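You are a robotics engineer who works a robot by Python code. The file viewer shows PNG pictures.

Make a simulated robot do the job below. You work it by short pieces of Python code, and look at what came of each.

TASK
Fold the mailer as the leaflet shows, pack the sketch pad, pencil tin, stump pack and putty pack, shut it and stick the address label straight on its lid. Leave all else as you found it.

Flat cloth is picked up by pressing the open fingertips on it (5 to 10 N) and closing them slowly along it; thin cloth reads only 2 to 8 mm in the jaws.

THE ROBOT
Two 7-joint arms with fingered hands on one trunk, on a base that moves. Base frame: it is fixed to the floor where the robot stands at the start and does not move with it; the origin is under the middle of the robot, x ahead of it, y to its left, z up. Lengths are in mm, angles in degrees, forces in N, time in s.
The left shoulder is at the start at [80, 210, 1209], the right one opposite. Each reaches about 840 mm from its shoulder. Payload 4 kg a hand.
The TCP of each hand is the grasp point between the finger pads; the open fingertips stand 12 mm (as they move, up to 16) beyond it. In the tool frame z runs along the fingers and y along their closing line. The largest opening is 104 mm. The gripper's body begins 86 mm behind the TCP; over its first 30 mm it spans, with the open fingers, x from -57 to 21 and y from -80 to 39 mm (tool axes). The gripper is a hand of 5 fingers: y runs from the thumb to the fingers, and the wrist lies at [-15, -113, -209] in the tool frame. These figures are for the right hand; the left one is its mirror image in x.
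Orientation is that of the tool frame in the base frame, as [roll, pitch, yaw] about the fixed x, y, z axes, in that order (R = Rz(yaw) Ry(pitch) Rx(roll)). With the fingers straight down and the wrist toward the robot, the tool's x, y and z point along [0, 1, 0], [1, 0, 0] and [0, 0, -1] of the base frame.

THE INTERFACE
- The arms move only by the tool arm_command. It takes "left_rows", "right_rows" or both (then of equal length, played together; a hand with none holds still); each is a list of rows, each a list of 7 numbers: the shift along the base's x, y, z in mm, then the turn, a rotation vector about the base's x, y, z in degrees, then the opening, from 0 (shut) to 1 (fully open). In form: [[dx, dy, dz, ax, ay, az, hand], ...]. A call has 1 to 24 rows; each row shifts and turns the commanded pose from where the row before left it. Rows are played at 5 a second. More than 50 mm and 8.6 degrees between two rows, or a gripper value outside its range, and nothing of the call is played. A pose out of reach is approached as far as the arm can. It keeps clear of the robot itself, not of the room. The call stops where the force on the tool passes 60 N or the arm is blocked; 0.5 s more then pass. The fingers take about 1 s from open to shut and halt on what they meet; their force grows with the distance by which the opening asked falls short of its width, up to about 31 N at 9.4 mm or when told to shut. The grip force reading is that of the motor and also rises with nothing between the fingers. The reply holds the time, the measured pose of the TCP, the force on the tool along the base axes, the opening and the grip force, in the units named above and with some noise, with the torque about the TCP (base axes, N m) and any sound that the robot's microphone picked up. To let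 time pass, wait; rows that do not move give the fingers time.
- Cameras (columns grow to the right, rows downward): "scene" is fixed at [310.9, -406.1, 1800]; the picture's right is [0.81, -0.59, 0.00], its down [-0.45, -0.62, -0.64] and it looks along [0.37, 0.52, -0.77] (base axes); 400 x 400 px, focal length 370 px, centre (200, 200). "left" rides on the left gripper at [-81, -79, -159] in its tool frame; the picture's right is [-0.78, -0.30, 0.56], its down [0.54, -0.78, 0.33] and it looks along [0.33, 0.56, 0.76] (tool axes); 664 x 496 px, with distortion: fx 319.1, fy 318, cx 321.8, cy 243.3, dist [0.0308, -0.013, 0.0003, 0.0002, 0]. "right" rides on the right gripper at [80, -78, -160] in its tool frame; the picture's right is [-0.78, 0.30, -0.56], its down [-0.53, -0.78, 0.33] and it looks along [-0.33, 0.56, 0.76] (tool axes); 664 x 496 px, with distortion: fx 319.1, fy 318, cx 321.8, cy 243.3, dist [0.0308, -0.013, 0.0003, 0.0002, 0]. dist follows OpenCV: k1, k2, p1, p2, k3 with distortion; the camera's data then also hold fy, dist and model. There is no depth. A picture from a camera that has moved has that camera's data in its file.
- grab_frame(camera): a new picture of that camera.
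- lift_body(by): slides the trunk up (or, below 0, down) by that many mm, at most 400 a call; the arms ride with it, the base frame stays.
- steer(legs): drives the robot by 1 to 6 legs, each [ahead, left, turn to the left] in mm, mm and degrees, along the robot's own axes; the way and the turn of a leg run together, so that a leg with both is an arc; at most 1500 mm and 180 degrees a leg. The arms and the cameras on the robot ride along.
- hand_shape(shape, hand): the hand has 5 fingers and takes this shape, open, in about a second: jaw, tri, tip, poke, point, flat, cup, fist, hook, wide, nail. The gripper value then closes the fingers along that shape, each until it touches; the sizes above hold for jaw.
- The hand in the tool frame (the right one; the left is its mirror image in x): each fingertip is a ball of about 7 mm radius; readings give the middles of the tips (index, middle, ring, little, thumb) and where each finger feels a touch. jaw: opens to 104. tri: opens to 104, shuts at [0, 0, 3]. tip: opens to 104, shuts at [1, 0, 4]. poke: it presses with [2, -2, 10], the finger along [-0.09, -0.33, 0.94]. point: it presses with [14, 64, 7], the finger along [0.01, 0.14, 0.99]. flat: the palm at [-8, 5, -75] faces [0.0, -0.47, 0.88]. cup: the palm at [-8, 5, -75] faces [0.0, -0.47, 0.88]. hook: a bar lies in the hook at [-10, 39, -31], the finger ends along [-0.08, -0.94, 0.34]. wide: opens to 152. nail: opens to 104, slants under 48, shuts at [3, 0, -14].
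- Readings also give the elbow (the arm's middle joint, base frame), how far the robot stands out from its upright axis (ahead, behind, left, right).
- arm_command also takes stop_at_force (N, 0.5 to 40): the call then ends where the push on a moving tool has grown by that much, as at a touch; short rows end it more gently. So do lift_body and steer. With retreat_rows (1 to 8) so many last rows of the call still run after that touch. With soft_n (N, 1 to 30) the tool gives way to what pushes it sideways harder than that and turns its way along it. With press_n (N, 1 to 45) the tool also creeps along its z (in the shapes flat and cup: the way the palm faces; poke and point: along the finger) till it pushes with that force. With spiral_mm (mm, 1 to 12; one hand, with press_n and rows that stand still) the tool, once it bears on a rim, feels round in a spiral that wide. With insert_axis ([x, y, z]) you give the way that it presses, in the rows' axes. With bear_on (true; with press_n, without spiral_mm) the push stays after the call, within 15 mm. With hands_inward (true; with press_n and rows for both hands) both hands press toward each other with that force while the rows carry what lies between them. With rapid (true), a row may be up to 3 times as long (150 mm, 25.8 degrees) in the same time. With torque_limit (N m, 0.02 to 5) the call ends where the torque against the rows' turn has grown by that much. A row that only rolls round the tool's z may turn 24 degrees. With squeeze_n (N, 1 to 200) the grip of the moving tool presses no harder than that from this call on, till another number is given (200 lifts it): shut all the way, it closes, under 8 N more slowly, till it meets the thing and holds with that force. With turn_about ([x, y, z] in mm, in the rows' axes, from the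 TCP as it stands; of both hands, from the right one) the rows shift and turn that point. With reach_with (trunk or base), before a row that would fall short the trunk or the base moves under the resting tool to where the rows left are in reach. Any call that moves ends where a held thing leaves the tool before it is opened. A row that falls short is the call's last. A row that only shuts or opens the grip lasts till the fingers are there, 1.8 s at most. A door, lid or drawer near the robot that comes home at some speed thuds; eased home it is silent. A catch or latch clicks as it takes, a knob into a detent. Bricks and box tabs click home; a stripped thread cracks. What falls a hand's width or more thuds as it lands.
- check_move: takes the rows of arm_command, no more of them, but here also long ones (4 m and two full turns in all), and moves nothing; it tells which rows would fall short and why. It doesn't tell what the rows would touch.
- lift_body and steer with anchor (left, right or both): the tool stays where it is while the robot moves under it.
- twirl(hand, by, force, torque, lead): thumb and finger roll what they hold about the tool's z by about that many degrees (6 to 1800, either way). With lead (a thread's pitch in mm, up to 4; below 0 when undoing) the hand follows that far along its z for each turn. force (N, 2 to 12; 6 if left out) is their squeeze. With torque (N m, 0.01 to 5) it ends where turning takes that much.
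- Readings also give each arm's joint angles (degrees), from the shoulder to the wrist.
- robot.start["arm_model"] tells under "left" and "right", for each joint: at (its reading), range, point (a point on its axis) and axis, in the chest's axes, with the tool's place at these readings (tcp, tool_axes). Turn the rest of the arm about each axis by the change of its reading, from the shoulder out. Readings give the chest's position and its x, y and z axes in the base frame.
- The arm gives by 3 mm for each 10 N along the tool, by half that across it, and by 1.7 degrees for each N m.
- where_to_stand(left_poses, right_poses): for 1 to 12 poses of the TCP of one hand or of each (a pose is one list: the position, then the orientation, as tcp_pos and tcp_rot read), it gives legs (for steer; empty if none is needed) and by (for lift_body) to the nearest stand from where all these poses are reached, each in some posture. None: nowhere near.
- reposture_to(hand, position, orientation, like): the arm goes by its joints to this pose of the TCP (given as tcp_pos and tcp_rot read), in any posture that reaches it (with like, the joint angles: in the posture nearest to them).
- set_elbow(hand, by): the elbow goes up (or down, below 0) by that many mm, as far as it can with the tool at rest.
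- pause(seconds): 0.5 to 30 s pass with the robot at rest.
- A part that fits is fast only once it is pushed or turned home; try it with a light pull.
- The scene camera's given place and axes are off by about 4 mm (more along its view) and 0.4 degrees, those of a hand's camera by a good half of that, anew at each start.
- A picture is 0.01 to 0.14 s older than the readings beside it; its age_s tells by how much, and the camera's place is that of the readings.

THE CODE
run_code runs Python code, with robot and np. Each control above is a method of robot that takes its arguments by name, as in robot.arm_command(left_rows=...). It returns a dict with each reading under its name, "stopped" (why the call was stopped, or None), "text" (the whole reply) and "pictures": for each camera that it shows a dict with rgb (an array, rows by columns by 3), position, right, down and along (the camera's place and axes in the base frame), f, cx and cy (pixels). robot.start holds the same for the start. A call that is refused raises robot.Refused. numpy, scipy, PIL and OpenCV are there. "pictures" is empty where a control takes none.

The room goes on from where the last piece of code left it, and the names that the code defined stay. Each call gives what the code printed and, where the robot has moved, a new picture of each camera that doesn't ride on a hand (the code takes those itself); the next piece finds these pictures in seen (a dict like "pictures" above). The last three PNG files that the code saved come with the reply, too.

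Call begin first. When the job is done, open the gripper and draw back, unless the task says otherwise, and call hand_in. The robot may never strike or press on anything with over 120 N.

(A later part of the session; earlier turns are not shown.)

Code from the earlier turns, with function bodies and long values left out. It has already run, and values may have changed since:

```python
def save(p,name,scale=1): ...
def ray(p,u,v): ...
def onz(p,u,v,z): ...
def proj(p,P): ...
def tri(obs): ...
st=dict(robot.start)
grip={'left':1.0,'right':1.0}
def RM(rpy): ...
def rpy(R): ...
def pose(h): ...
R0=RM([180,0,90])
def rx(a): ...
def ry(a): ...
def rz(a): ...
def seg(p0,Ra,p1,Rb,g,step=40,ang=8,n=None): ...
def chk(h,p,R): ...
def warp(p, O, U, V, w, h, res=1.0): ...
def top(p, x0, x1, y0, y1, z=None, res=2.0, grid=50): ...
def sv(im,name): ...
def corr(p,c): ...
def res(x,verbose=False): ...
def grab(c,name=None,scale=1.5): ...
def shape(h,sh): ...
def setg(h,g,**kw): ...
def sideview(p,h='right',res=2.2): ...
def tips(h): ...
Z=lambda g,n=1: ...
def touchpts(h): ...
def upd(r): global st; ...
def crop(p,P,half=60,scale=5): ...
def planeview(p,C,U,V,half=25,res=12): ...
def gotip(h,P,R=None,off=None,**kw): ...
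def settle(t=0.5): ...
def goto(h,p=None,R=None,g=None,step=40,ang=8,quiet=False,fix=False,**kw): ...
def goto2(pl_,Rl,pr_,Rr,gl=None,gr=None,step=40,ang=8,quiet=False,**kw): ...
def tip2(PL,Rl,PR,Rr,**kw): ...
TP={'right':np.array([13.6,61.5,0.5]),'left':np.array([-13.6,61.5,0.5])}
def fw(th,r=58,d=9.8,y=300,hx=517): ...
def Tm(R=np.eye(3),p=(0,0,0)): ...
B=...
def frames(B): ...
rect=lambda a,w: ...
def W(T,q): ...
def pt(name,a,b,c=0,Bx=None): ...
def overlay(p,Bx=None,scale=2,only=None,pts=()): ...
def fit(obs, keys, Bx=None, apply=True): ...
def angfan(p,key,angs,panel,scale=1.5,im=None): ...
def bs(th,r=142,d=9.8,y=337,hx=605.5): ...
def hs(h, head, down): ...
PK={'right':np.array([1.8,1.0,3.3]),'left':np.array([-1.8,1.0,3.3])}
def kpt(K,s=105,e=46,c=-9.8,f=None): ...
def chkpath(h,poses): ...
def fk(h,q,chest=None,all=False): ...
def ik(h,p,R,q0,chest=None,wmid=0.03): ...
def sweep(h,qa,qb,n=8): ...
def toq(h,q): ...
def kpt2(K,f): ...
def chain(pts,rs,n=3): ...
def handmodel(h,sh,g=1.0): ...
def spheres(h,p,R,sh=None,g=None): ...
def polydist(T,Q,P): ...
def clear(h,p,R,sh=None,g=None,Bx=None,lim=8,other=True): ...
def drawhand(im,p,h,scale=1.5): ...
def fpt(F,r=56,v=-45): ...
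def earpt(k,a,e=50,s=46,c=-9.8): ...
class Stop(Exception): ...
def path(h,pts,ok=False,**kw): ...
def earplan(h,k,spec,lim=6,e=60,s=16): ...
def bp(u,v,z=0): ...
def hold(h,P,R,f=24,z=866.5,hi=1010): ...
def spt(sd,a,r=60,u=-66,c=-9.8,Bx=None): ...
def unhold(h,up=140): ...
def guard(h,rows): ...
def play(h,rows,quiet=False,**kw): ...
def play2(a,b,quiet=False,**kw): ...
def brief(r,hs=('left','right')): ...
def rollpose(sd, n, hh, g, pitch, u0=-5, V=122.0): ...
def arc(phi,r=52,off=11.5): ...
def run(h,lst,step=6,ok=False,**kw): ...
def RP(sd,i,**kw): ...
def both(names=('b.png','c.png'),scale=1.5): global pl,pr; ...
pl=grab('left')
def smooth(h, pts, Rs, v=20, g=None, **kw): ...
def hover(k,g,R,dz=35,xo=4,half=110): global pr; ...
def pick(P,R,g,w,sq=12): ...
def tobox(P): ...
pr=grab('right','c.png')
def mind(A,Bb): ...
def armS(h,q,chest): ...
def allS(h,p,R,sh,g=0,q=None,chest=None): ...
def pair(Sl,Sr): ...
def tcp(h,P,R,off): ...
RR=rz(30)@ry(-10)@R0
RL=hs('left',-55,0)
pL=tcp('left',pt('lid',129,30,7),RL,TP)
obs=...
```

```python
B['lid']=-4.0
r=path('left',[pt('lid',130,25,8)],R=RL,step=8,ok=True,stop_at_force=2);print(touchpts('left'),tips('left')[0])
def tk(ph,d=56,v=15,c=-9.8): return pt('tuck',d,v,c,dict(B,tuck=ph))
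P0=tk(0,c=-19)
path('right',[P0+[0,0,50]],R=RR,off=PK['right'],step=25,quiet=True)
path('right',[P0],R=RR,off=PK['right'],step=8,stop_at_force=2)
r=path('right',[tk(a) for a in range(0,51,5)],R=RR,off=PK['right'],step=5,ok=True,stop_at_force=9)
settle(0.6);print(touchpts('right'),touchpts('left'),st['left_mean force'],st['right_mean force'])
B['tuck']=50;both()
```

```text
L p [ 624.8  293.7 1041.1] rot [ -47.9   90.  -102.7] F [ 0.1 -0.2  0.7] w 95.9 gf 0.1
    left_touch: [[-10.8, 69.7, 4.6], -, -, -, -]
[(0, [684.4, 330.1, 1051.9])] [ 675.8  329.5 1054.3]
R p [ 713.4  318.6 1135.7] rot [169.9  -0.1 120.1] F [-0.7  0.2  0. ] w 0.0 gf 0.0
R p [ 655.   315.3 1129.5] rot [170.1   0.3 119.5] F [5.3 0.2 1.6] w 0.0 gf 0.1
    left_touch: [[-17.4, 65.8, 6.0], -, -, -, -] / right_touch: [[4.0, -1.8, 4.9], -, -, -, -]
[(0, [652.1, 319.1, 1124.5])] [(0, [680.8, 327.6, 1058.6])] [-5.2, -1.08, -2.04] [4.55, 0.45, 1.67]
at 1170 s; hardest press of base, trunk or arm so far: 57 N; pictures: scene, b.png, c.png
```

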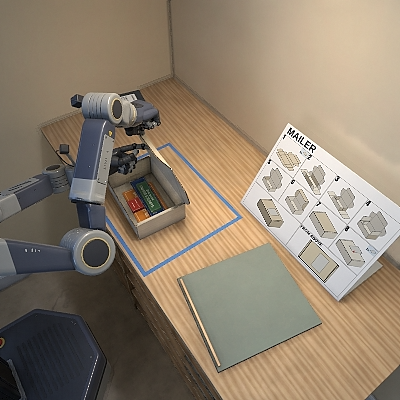

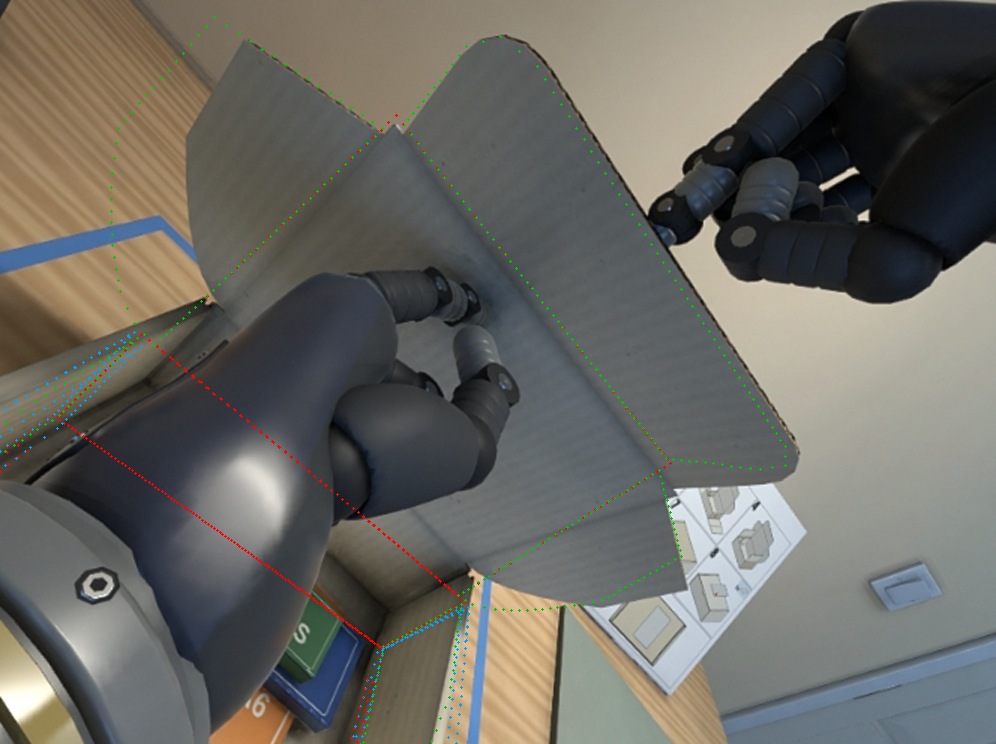

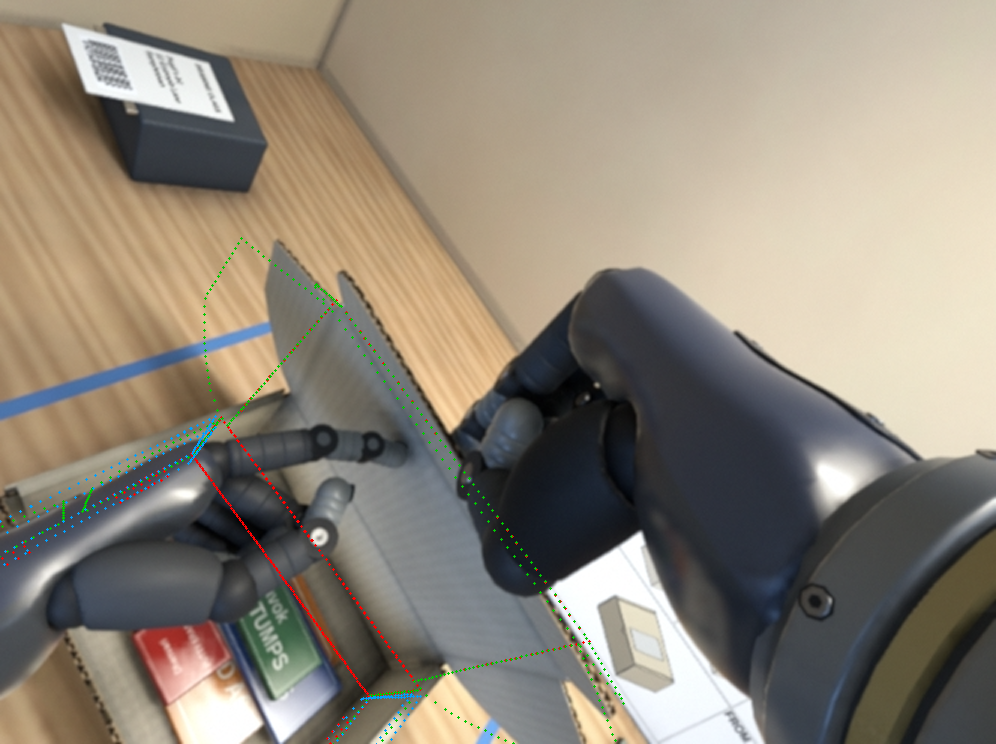

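```python
obs=[(pl,1.5,'lid',(0,110,0),(213,305)),(pl,1.5,'lid',(0,-110,0),(472,572)),(pl,1.5,'wL',(64,-124,0),(248,40)),(pl,1.5,'wL',(64,-66,0),(188,135)),(pl,1.5,'wR',(64,124,0),(686,590)),(pl,1.5,'tuck',(63,-100,0),(797,450)),(pl,1.5,'tuck',(63,100,0),(503,37)),
(pr,1.5,'lid',(0,110,0),(287,392)),(pr,1.5,'lid',(0,-110,0),(445,663)),(pr,1.5,'wL',(64,-124,0),(277,240)),(pr,1.5,'wL',(64,-66,0),(265,290)),(pr,1.5,'F',(72,-118,0),(10,494)),(pr,1.5,'tuck',(63,100,0),(343,271))]
fit(obs,['x','y','yaw','lid','tuck'],apply=False)
fit(obs,['x','y','yaw','lid','tuck','pitch','z'],apply=False)
fit(obs,['x','y','yaw','lid','tuck'])
sv(overlay(pl,scale=1.5),'b.png');sv(overlay(pr,scale=1.5),'c.png')
ps=grab('scene');sv(overlay(ps,scale=3)[300:900,200:800],'a.png')
```

```text
{'x': 625.4, 'y': 307.1, 'yaw': -4.8, 'lid': 12.5, 'tuck': 25.3} err [ 8.4  7.6  4.   1.2  7.6 12.7  9.1  6.7  7.5  3.9  2.2  6.1  2.7]
{'x': 627.8, 'y': 308.3, 'yaw': -5.4, 'lid': 11.4, 'tuck': 20.8, 'pitch': -1.6, 'z': 846.4} err [ 7.8  8.6  1.4  2.5  4.  10.4  5.9  6.9  8.3  2.2  1.2  4.2  5.4]
{'x': 625.4, 'y': 307.1, 'yaw': -4.8, 'lid': 12.5, 'tuck': 25.3} err [ 8.4  7.6  4.   1.2  7.6 12.7  9.1  6.7  7.5  3.9  2.2  6.1  2.7]
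at 1170 s; hardest press of base, trunk or arm so far: 57 N; pictures: b.png, c.png, a.png
```

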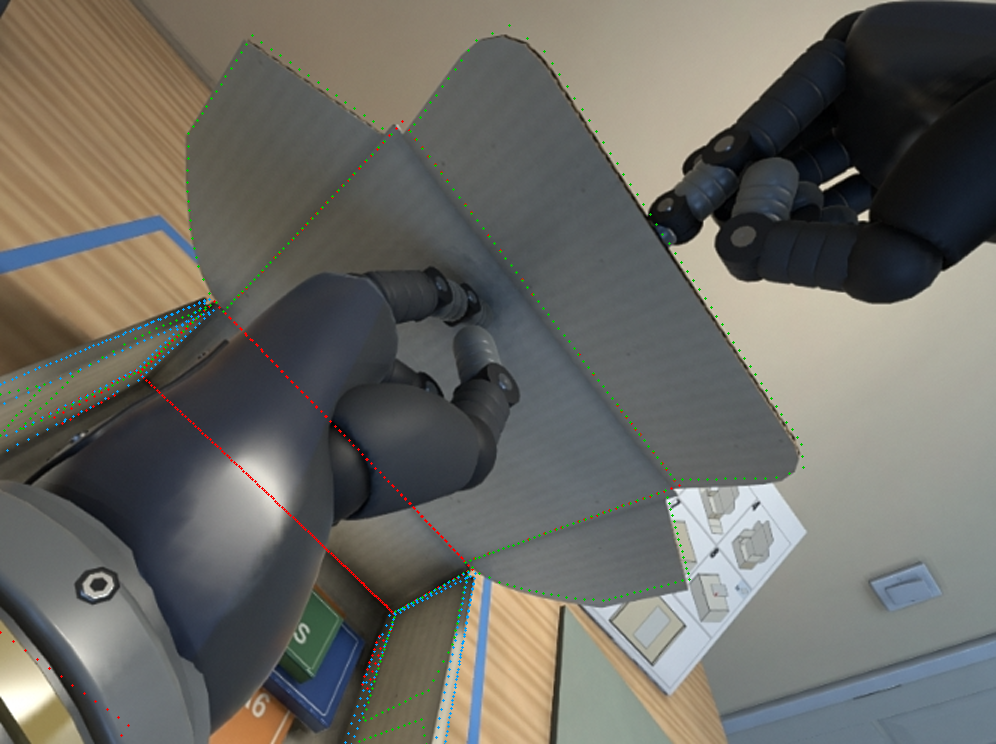

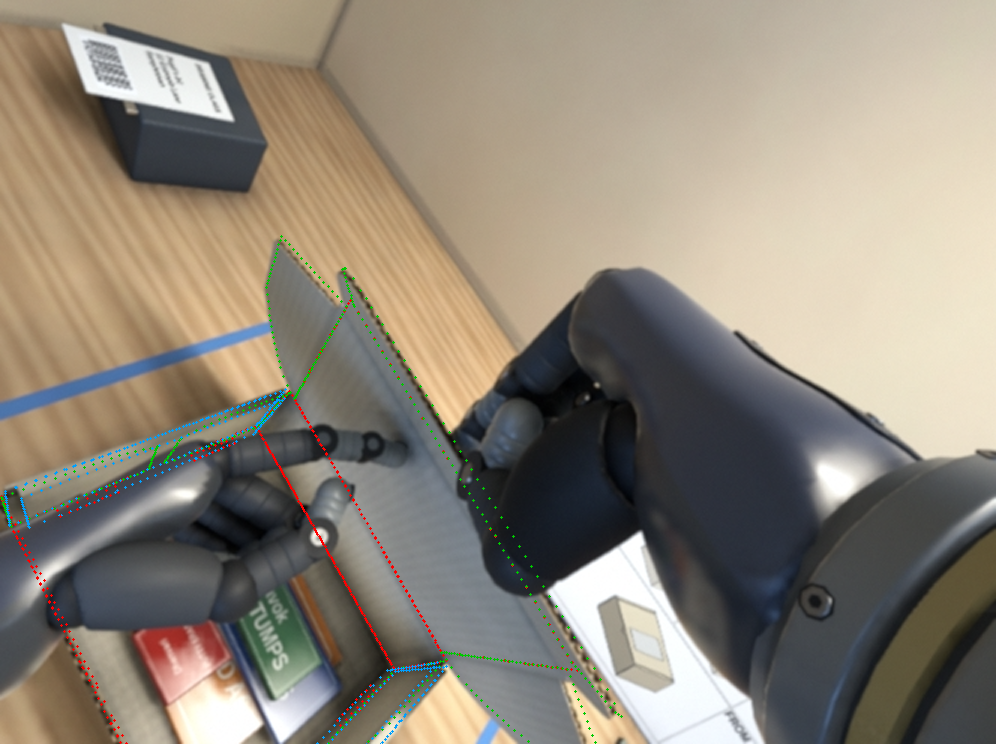

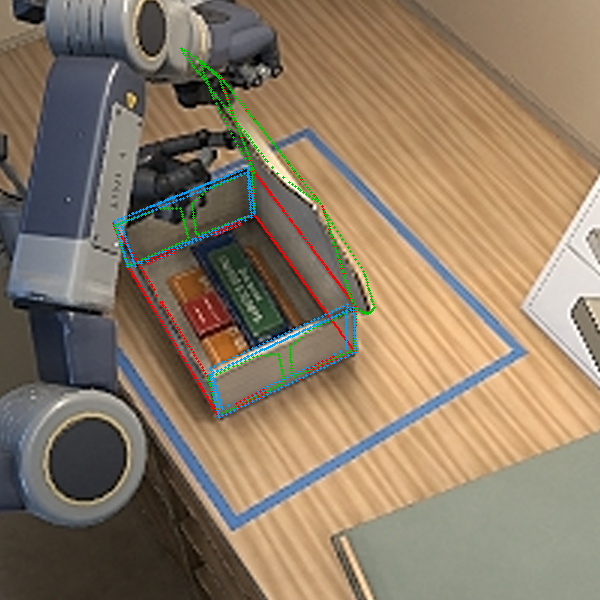

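```python
def loc(name,P,Bx=None): return (np.linalg.inv(frames(Bx or B)[name])@np.r_[P,1])[:3]
tl=tips('left')[0];tr_=tips('right')[0]
print(loc('lid',tl),loc('tuck',tr_),loc('lid',touchpts('left')[0][1]),loc('tuck',touchpts('right')[0][1]))
pLn,_=pose('left');print(loc('lid',pLn+RL@TP['left']), loc('tuck',pose('right')[0]+RR@PK['right']))
for ph,s in((25,142),(45,140),(60,134),(75,124),(90,112),(100,104)):
    Bx=dict(B,tuck=ph);pL=tcp('left',pt('lid',s,14,6),RL,TP);pR=tcp('right',pt('tuck',56,12,-9.8,Bx),RR,PK)
    print(ph,s,clear('left',pL,RL,'point',0,Bx,other=False),clear('right',pR,RR,'poke',0,Bx,other=False))
```

```text
[133.7  26.3  14.2] [55.8 14.  -4.6] [137.4  25.3   6.1] [55.6 13.3  1.1]
[133.4  23.7  15.3] [57.2 13.3 -4.2]
25 142 [('index', 'lid', -1), ('index', 'tuck', 6)] [('index', 'tuck', 0)]
45 140 [('index', 'lid', -1), ('index', 'tuck', 8)] [('index', 'tuck', 0)]
60 134 [('index', 'lid', -1)] [('index', 'tuck', 0)]
75 124 [('index', 'lid', -1)] [('index', 'tuck', 0)]
90 112 [('index', 'lid', -1)] [('index', 'tuck', 0)]
100 104 [('index', 'lid', -1)] [('index', 'tuck', 0)]
at 1170 s; hardest press of base, trunk or arm so far: 57 N; pictures: none, as the robot has not moved
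```

```python
B['x']-=3;B['lid']+=0.9
print(loc('lid',touchpts('left')[0][1]),loc('tuck',touchpts('right')[0][1]))
def path2(Ls,Rs,RLs,RRs,offL,offR,step=5,**kw):
    settle();a=[];b=[];pa,Ra=pose('left');pb,Rb=pose('right')
    for i,(L_,R_) in enumerate(zip(Ls,Rs)):
        Rl=RLs[i] if isinstance(RLs,list) else RLs;Rr=RRs[i] if isinstance(RRs,list) else RRs
        qa=np.array(L_,float)-Rl@offL;qb=np.array(R_,float)-Rr@offR
        n=max(len(seg(pa,Ra,qa,Rl,0,step,5)),len(seg(pb,Rb,qb,Rr,0,step,5)))
        a+=seg(pa,Ra,qa,Rl,grip['left'],n=n);b+=seg(pb,Rb,qb,Rr,grip['right'],n=n);pa,Ra,pb,Rb=qa,Rl,qb,Rr
    return play2(a,b,**kw)
phs=np.arange(30,71,5);ss=np.interp(phs,[25,50,70],[134,134,124])
r=path2([pt('lid',s,23,8) for s in ss],[tk(a,57,15) for a in phs],RL,RR,TP['left'],PK['right'],stop_at_force=9)
settle(0.6);print(r['stopped'],touchpts('right'),touchpts('left'),st['left_mean force'],st['right_mean force'])
B['tuck']=70;both()
ps=grab('scene');sv(overlay(ps,scale=3)[300:900,200:800],'a.png')
```

```text
[136.9  25.6   1. ] [52.8 13.6 -4.4]
L p [ 625.9  292.5 1033.2] rot [ -84.7   89.9 -139.5] F [-4.4 -1.  -3.1] w 0.4 gf 0.1
R p [ 624.7  319.7 1100.5] rot [169.4  -0.1 120.2] F [4.1 0.7 3.2] w 0.0 gf 0.0
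    left_touch: [[-18.7, 69.5, 4.0], -, -, -, -] / right_touch: [[3.2, 0.2, 7.3], -, -, -, -]
None [(0, [623.6, 323.1, 1093.1])] [(0, [683.3, 329.5, 1051.7])] [-4.37, -0.95, -3.2] [3.35, 0.29, 3.4]
at 1175 s; hardest press of base, trunk or arm so far: 57 N; pictures: scene, b.png, c.png, a.png
```

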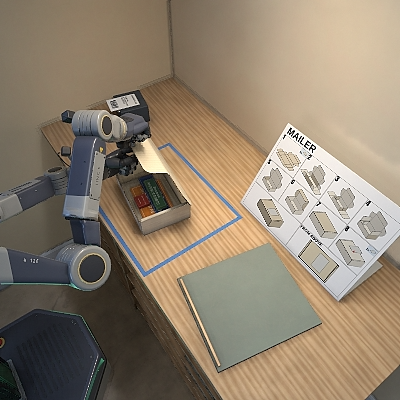

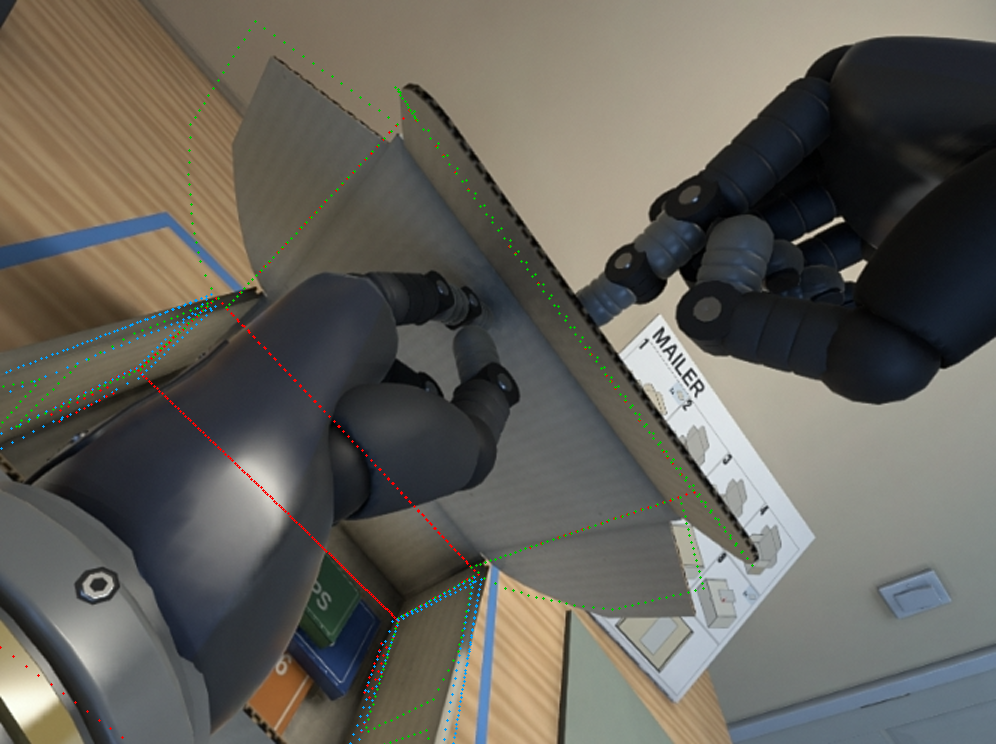

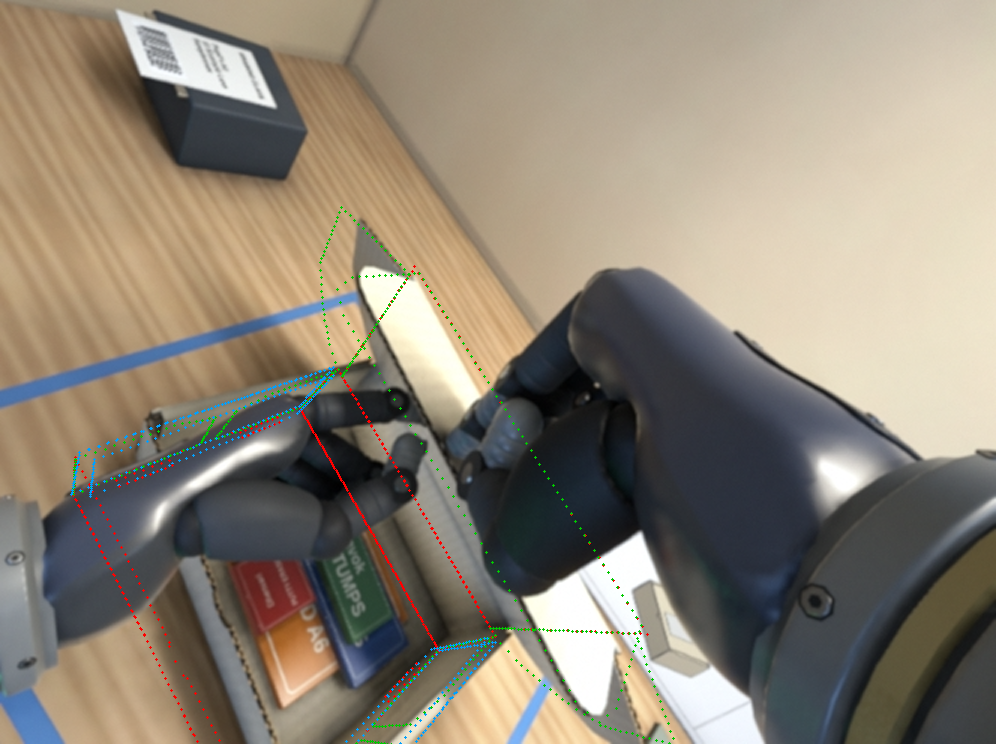

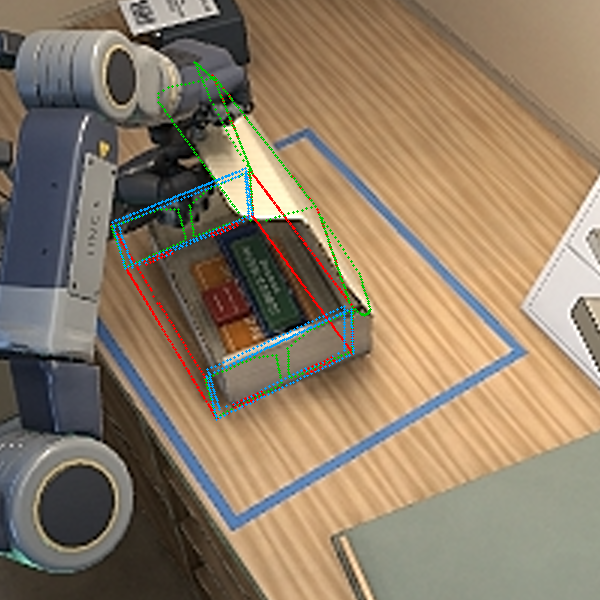

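```python
obs=[(pl,1.5,'lid',(0,110,0),(260,290)),(pl,1.5,'lid',(0,-110,0),(487,562)),(pl,1.5,'wL',(64,-124,0),(274,57)),(pl,1.5,'wL',(64,-66,0),(234,146)),(pl,1.5,'wR',(64,124,0),(693,614)),(pl,1.5,'tuck',(63,-100,0),(756,560)),(pl,1.5,'tuck',(63,100,0),(406,87)),(pl,1.5,'lid',(153.5,108,0),(398,134)),
(pr,1.5,'lid',(0,110,0),(376,361)),(pr,1.5,'lid',(0,-110,0),(510,633)),(pr,1.5,'wL',(64,-124,0),(361,219)),(pr,1.5,'F',(72,-118,0),(152,416)),(pr,1.5,'tuck',(63,100,0),(360,270)),(pr,1.5,'tuck',(63,-100,0),(590,715))]
fit(obs,['x','y','yaw','lid','tuck','pitch','z'],apply=False)
fit(obs,['x','y','yaw','lid','tuck'])
print(loc('lid',touchpts('left')[0][1]),loc('tuck',touchpts('right')[0][1]))
sv(overlay(pl,scale=1.5),'b.png');sv(overlay(pr,scale=1.5),'c.png')
sv(overlay(ps,scale=3)[300:900,200:800],'a.png')
```

```text
{'x': 647.6, 'y': 307.9, 'yaw': -10.2, 'lid': 24.9, 'tuck': 48.4, 'pitch': 1.5, 'z': 851.1} err [9.2 8.7 1.  2.  2.  2.3 4.6 4.  7.1 9.9 3.3 1.5 1.8 2.6]
{'x': 650.2, 'y': 307.1, 'yaw': -10.0, 'lid': 24.0, 'tuck': 50.1} err [ 8.9  8.   5.2  4.   5.2  3.9  5.7  6.5  6.6 10.2  4.3  1.   3.   5. ]
[137.9  26.8   4.8] [61.5 11.2 -2.6]
at 1175 s; hardest press of base, trunk or arm so far: 57 N; pictures: b.png, c.png, a.png
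```

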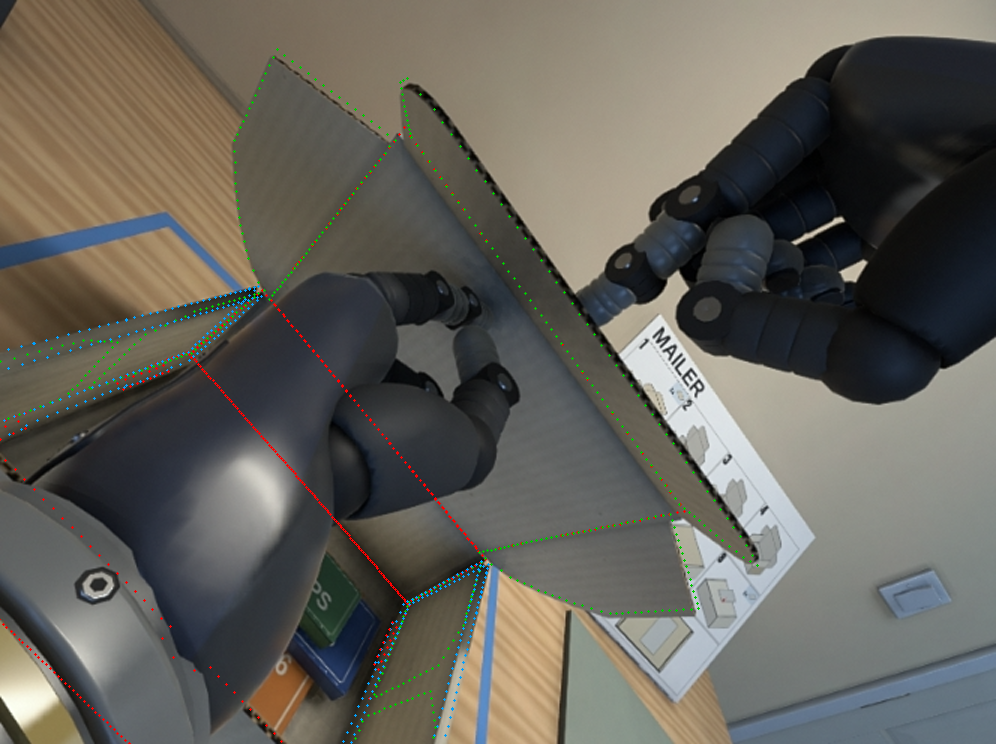

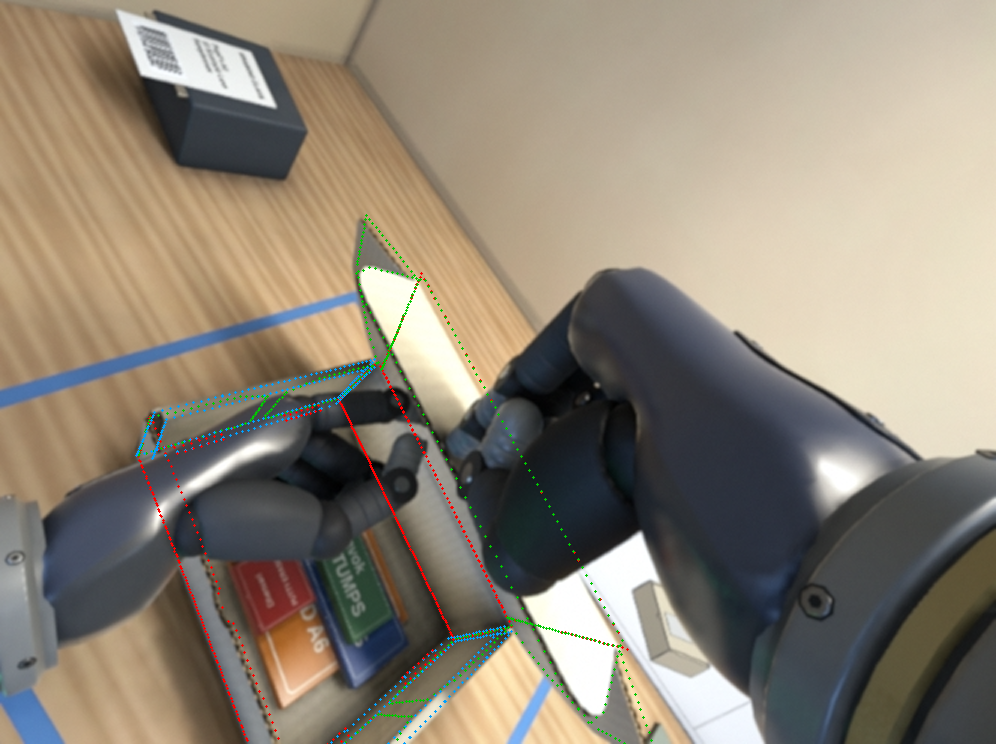

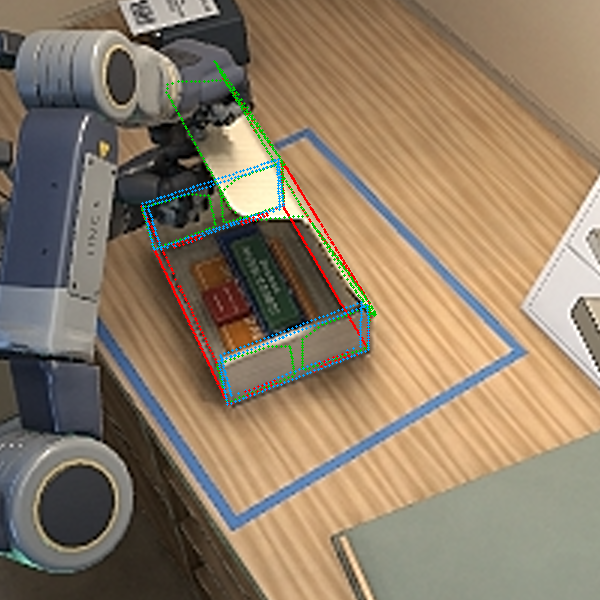

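```python
q=loc('tuck',pose('right')[0]+RR@PK['right']);print(q)
r=path('right',[pt('tuck',q[0]-1,q[1],q[2],dict(B,tuck=a)) for a in(54,58,62,66)],R=RR,off=PK['right'],step=5,ok=True,stop_at_force=6)
settle(0.6);print(r['stopped'],touchpts('right'),touchpts('left'),st['left_mean force'],st['right_mean force'])
B['tuck']=66;both()
```

```text
[61.6 10.4 -7.4]
R p [ 620.4  320.2 1084.6] rot [169.8   0.  120.2] F [ 0.7 -1.2  3.7] w 0.0 gf 0.1
    left_touch: [[-18.7, 68.0, 5.7], -, -, -, -] / right_touch: [[4.2, 6.9, 10.3], -, -, -, -]
None [(0, [625.5, 326.8, 1074.4])] [(0, [684.2, 327.8, 1053.7])] [-2.57, 0.31, -2.08] [1.63, 0.0, 4.17]
at 1178 s; hardest press of base, trunk or arm so far: 57 N; pictures: scene, b.png, c.png
```

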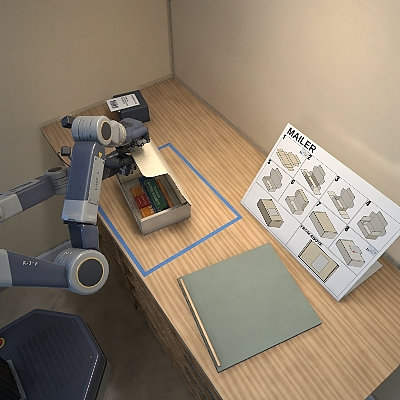

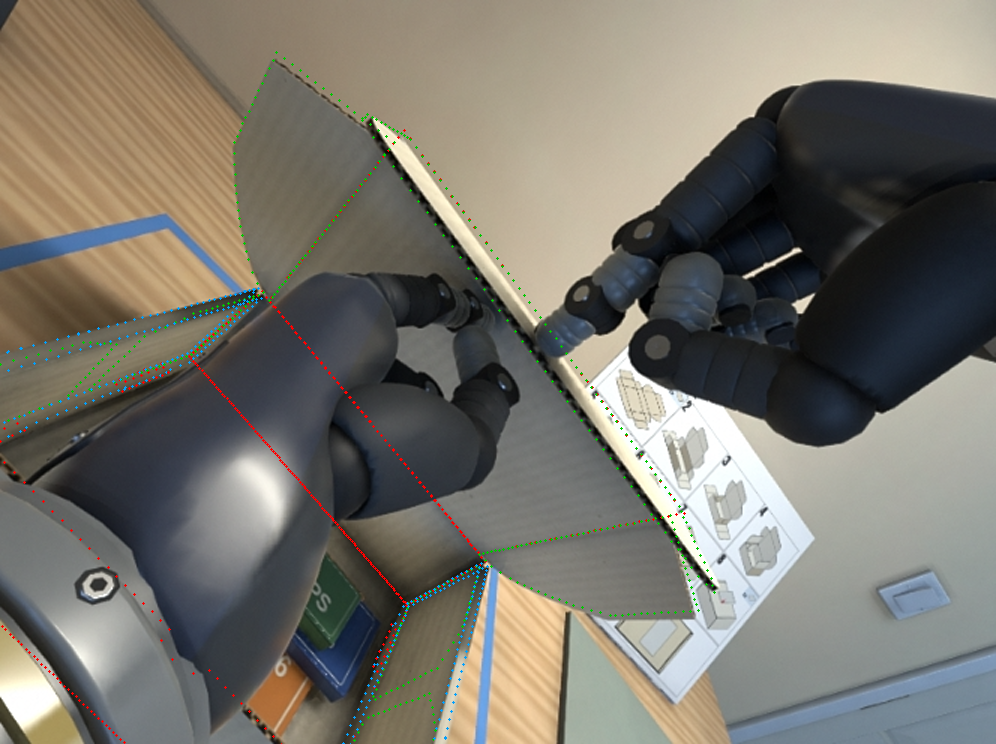

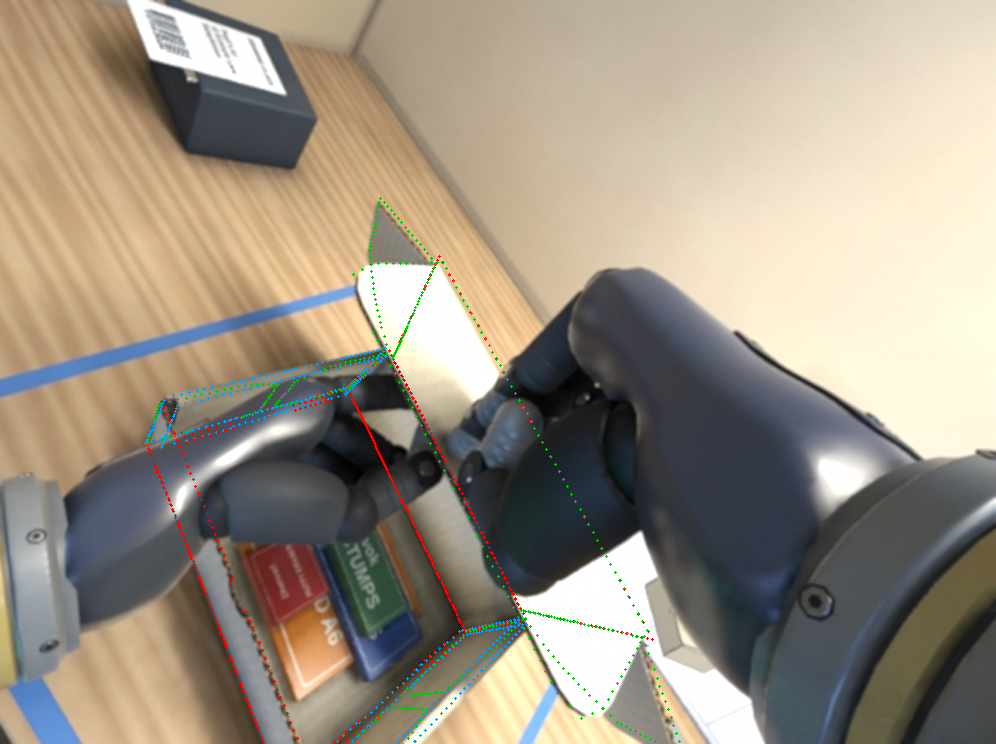

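```python
play('right',[[2,0,6,0,0,0,grip['right']]]*7,quiet=True)
Bx=dict(B,lid=24)
path('left',[pt('lid',130,22,14,Bx),pt('lid',100,18,16,Bx)],R=RL,step=6,stop_at_force=4)
B['lid']=16;B['tuck']=48
print(clear('left',*pose('left')))
both()
```

```text
L p [636.8 284.3 998.4] rot [61.  89.7  6.2] F [ 0.1 -0.6 -0.6] w 96.2 gf 0.1
[]
at 1183 s; hardest press of base, trunk or arm so far: 57 N; pictures: scene, b.png, c.png
```

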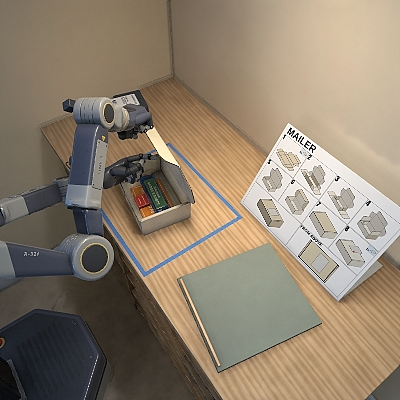

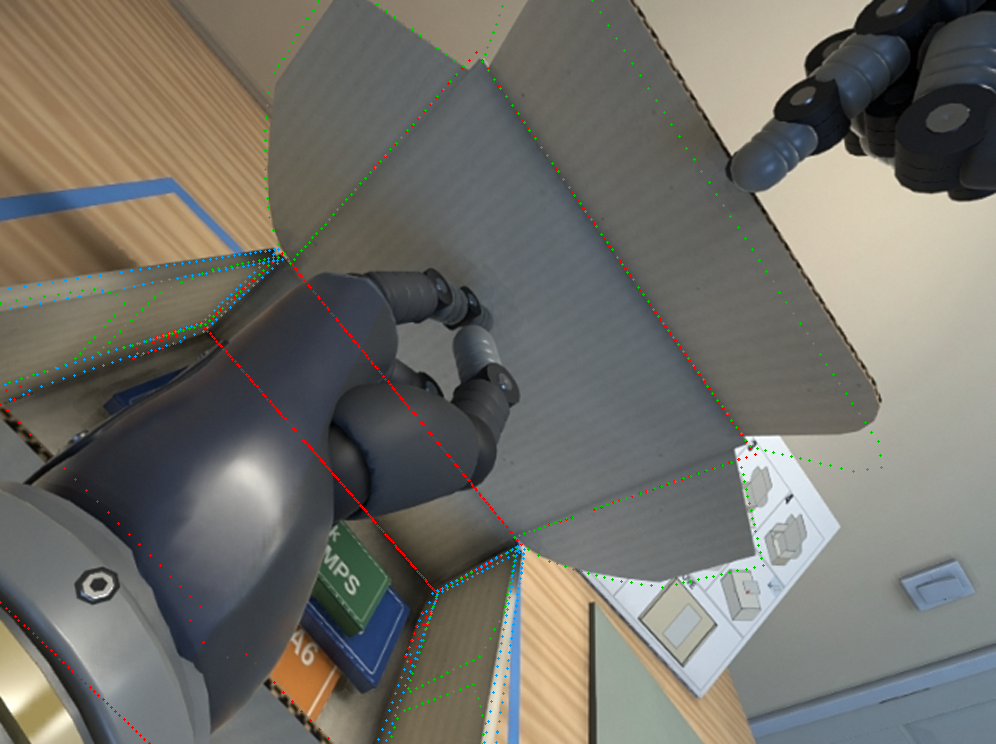

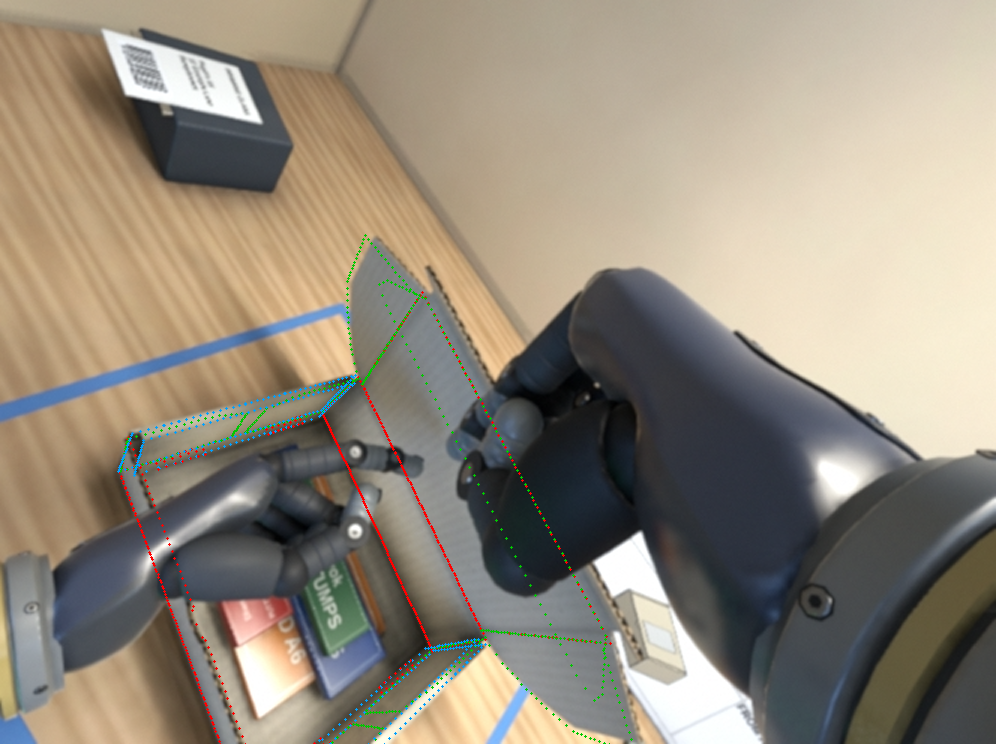

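```python
obs=[(pl,1.5,'tuck',(63,-100,0),(878,412)),(pl,1.5,'wR',(64,124,0),(755,556)),(pl,1.5,'lid',(153.5,108,0),(482,60)),(pl,1.5,'wL',(64,-66,0),(279,75)),(pr,1.5,'tuck',(63,100,0),(429,268)),(pr,1.5,'wL',(64,-124,0),(374,238))]
fit(obs,['lid','tuck'])
sv(overlay(pl,scale=1.5),'b.png');sv(overlay(pr,scale=1.5),'c.png')
print(loc('tuck',tips('right')[0]),loc('lid',tips('left')[0]))
```

```text
{'lid': 10.6, 'tuck': 40.2} err [7.9 5.4 5.2 4.2 2.4 5. ]
[89.  13.8 21.4] [91.3 19.5 36.5]
at 1183 s; hardest press of base, trunk or arm so far: 57 N; pictures: b.png, c.png
```

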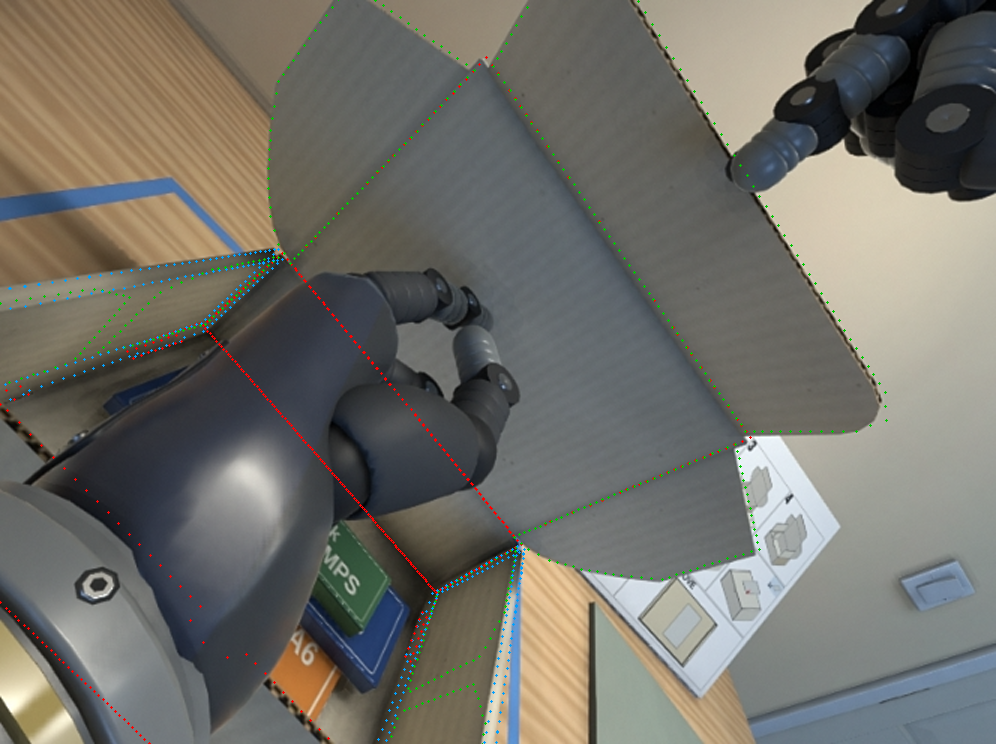

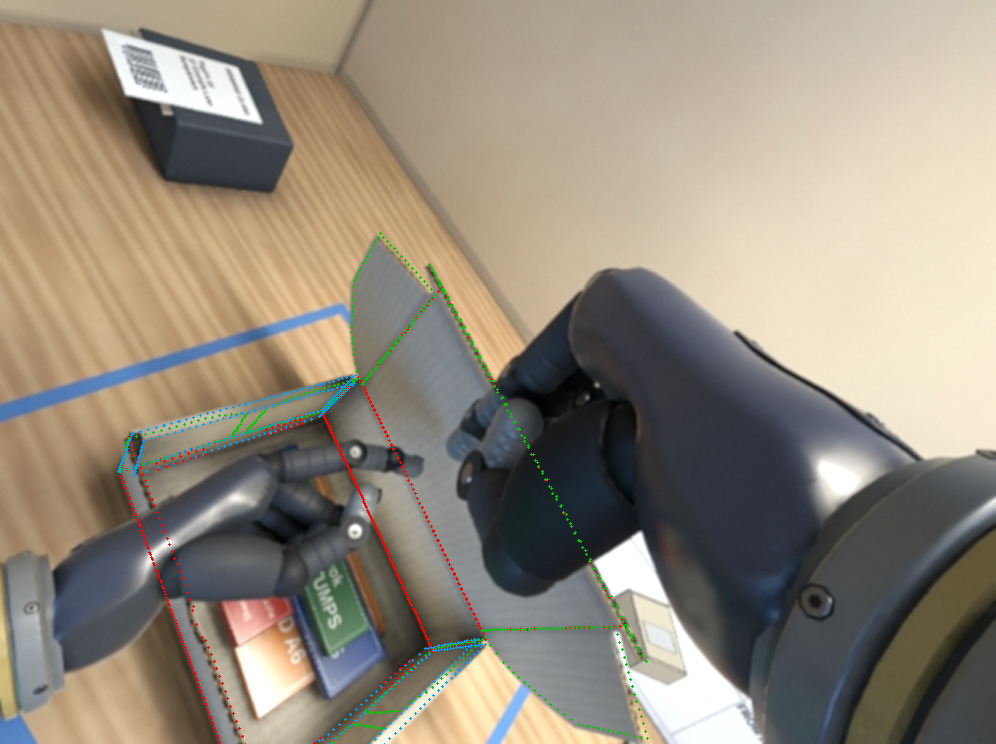

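```python
B20=dict(B,lid=20)
pL=tcp('left',pt('lid',102,8,9,B20),RL,TP)
print(clear('left',pL,RL,'point',1,dict(B20,tuck=98),other=False))
path('left',[pt('lid',102,8,9,B20)],R=RL,step=6,stop_at_force=3)
path('right',[pt('tuck',88,12,-22),pt('tuck',54,12,-20),pt('tuck',54,12,-10)],R=RR,off=PK['right'],step=8,ok=True,quiet=True)
seq=[(13,42),(16,44),(19,47),(20,52)]+[(20,a) for a in range(56,81,4)]
r=path('right',[pt('tuck',54,12,-8.5,dict(B,lid=l,tuck=a)) for l,a in seq],R=RR,off=PK['right'],step=5,ok=True,stop_at_force=9)
settle(0.6);print(r['stopped'],touchpts('right'),touchpts('left'),st['left_mean force'],st['right_mean force'])
B['lid']=20;B['tuck']=80;both()
```

```text
[('index', 'lid', 2)]
L p [ 642.9  271.3 1006. ] rot [-125.4   89.3  179.3] F [ 0.1  0.1 -0.2] w 96.2 gf 0.1
R p [ 635.8  319.9 1078.3] rot [170.    0.  120.2] F [0.3 0.2 2.8] w 0.0 gf 0.0
    left_touch: [[-19.1, 68.5, 5.2], -, -, -, -] / right_touch: [[4.8, 3.0, 10.5], -, -, -, -]
None [(0, [636.7, 326.7, 1068.1])] [(0, [701.6, 306.6, 1023.8])] [-2.04, 1.23, -2.01] [0.22, -0.43, 4.09]
at 1195 s; hardest press of base, trunk or arm so far: 57 N; pictures: scene, b.png, c.png
```

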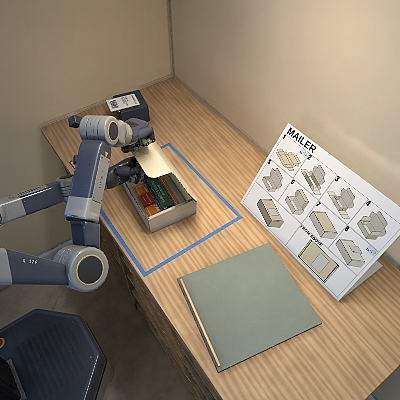

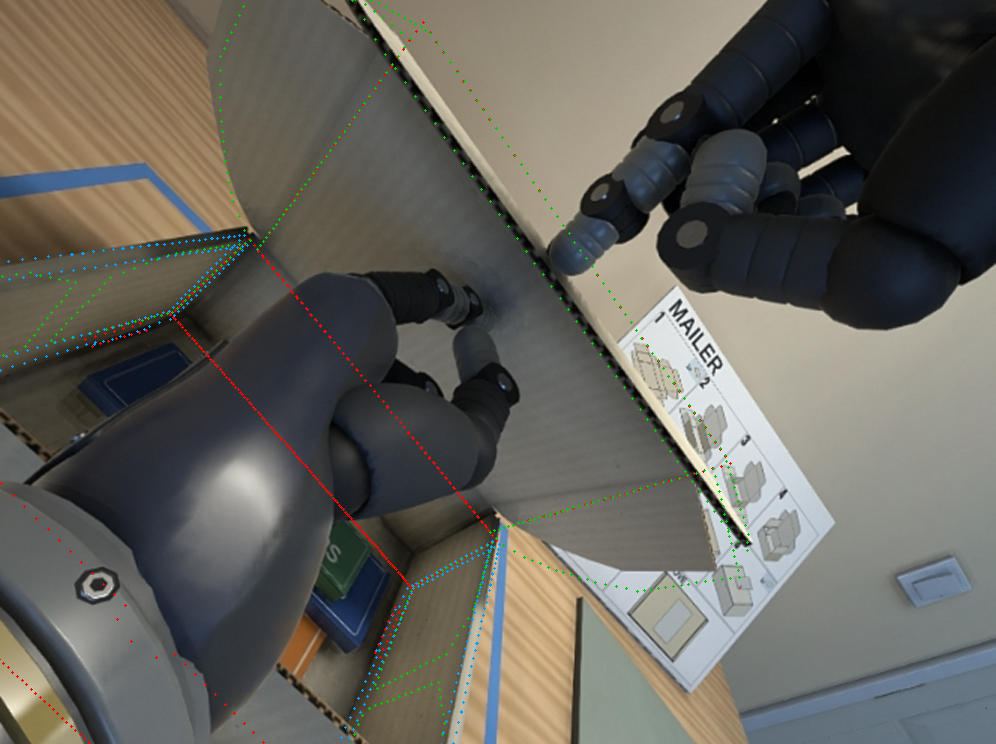

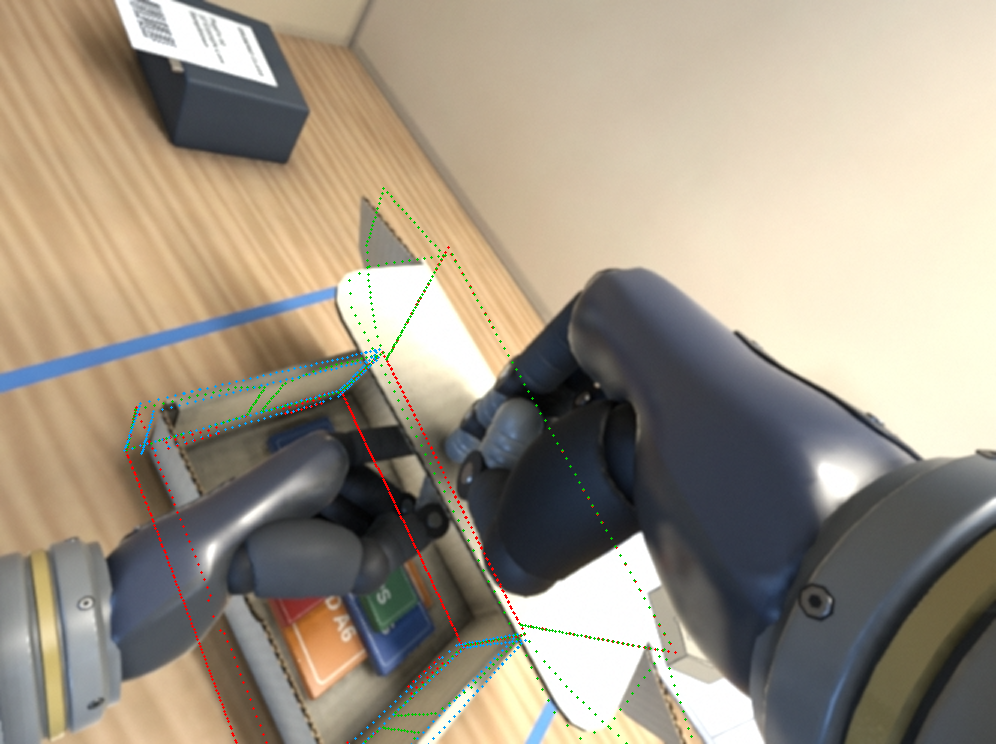

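```python
obs=[(pl,1.5,'lid',(0,110,0),(250,231)),(pl,1.5,'lid',(0,-110,0),(497,513)),(pl,1.5,'wR',(64,124,0),(716,570)),(pl,1.5,'tuck',(63,-100,0),(746,543)),(pl,1.5,'wL',(64,-66,0),(207,42)),
(pr,1.5,'wL',(64,-124,0),(363,199)),(pr,1.5,'F',(72,-118,0),(167,407)),(pr,1.5,'tuck',(63,100,-2),(338,281)),(pr,1.5,'tuck',(63,-100,-2),(568,721)),(pr,1.5,'tuck',(0,105,-2),(427,264)),(pr,1.5,'tuck',(0,-105,-2),(648,645))]
fit(obs,['x','y','yaw','lid','tuck','pitch','z'],apply=False)
fit(obs,['x','y','yaw','lid','tuck'])
print(loc('lid',touchpts('left')[0][1]),loc('tuck',touchpts('right')[0][1]))
sv(overlay(pl,scale=1.5),'b.png');sv(overlay(pr,scale=1.5),'c.png')
ps=grab('scene');sv(overlay(ps,scale=3)[300:900,200:800],'a.png')
```

```text
{'x': 671.0, 'y': 308.3, 'yaw': -8.2, 'lid': 25.7, 'tuck': 63.2, 'pitch': -2.7, 'z': 846.6} err [9.2 8.4 1.6 4.3 7.9 6.  4.8 6.7 9.5 5.  7.9]
{'x': 667.2, 'y': 308.5, 'yaw': -7.9, 'lid': 28.6, 'tuck': 64.6} err [ 9.2  8.   2.9  4.7  5.8  7.   5.9  6.9 10.8  5.9  7.8]
[110.8   3.9   2.6] [48.5 14.3 -2.9]
at 1195 s; hardest press of base, trunk or arm so far: 57 N; pictures: b.png, c.png, a.png
```

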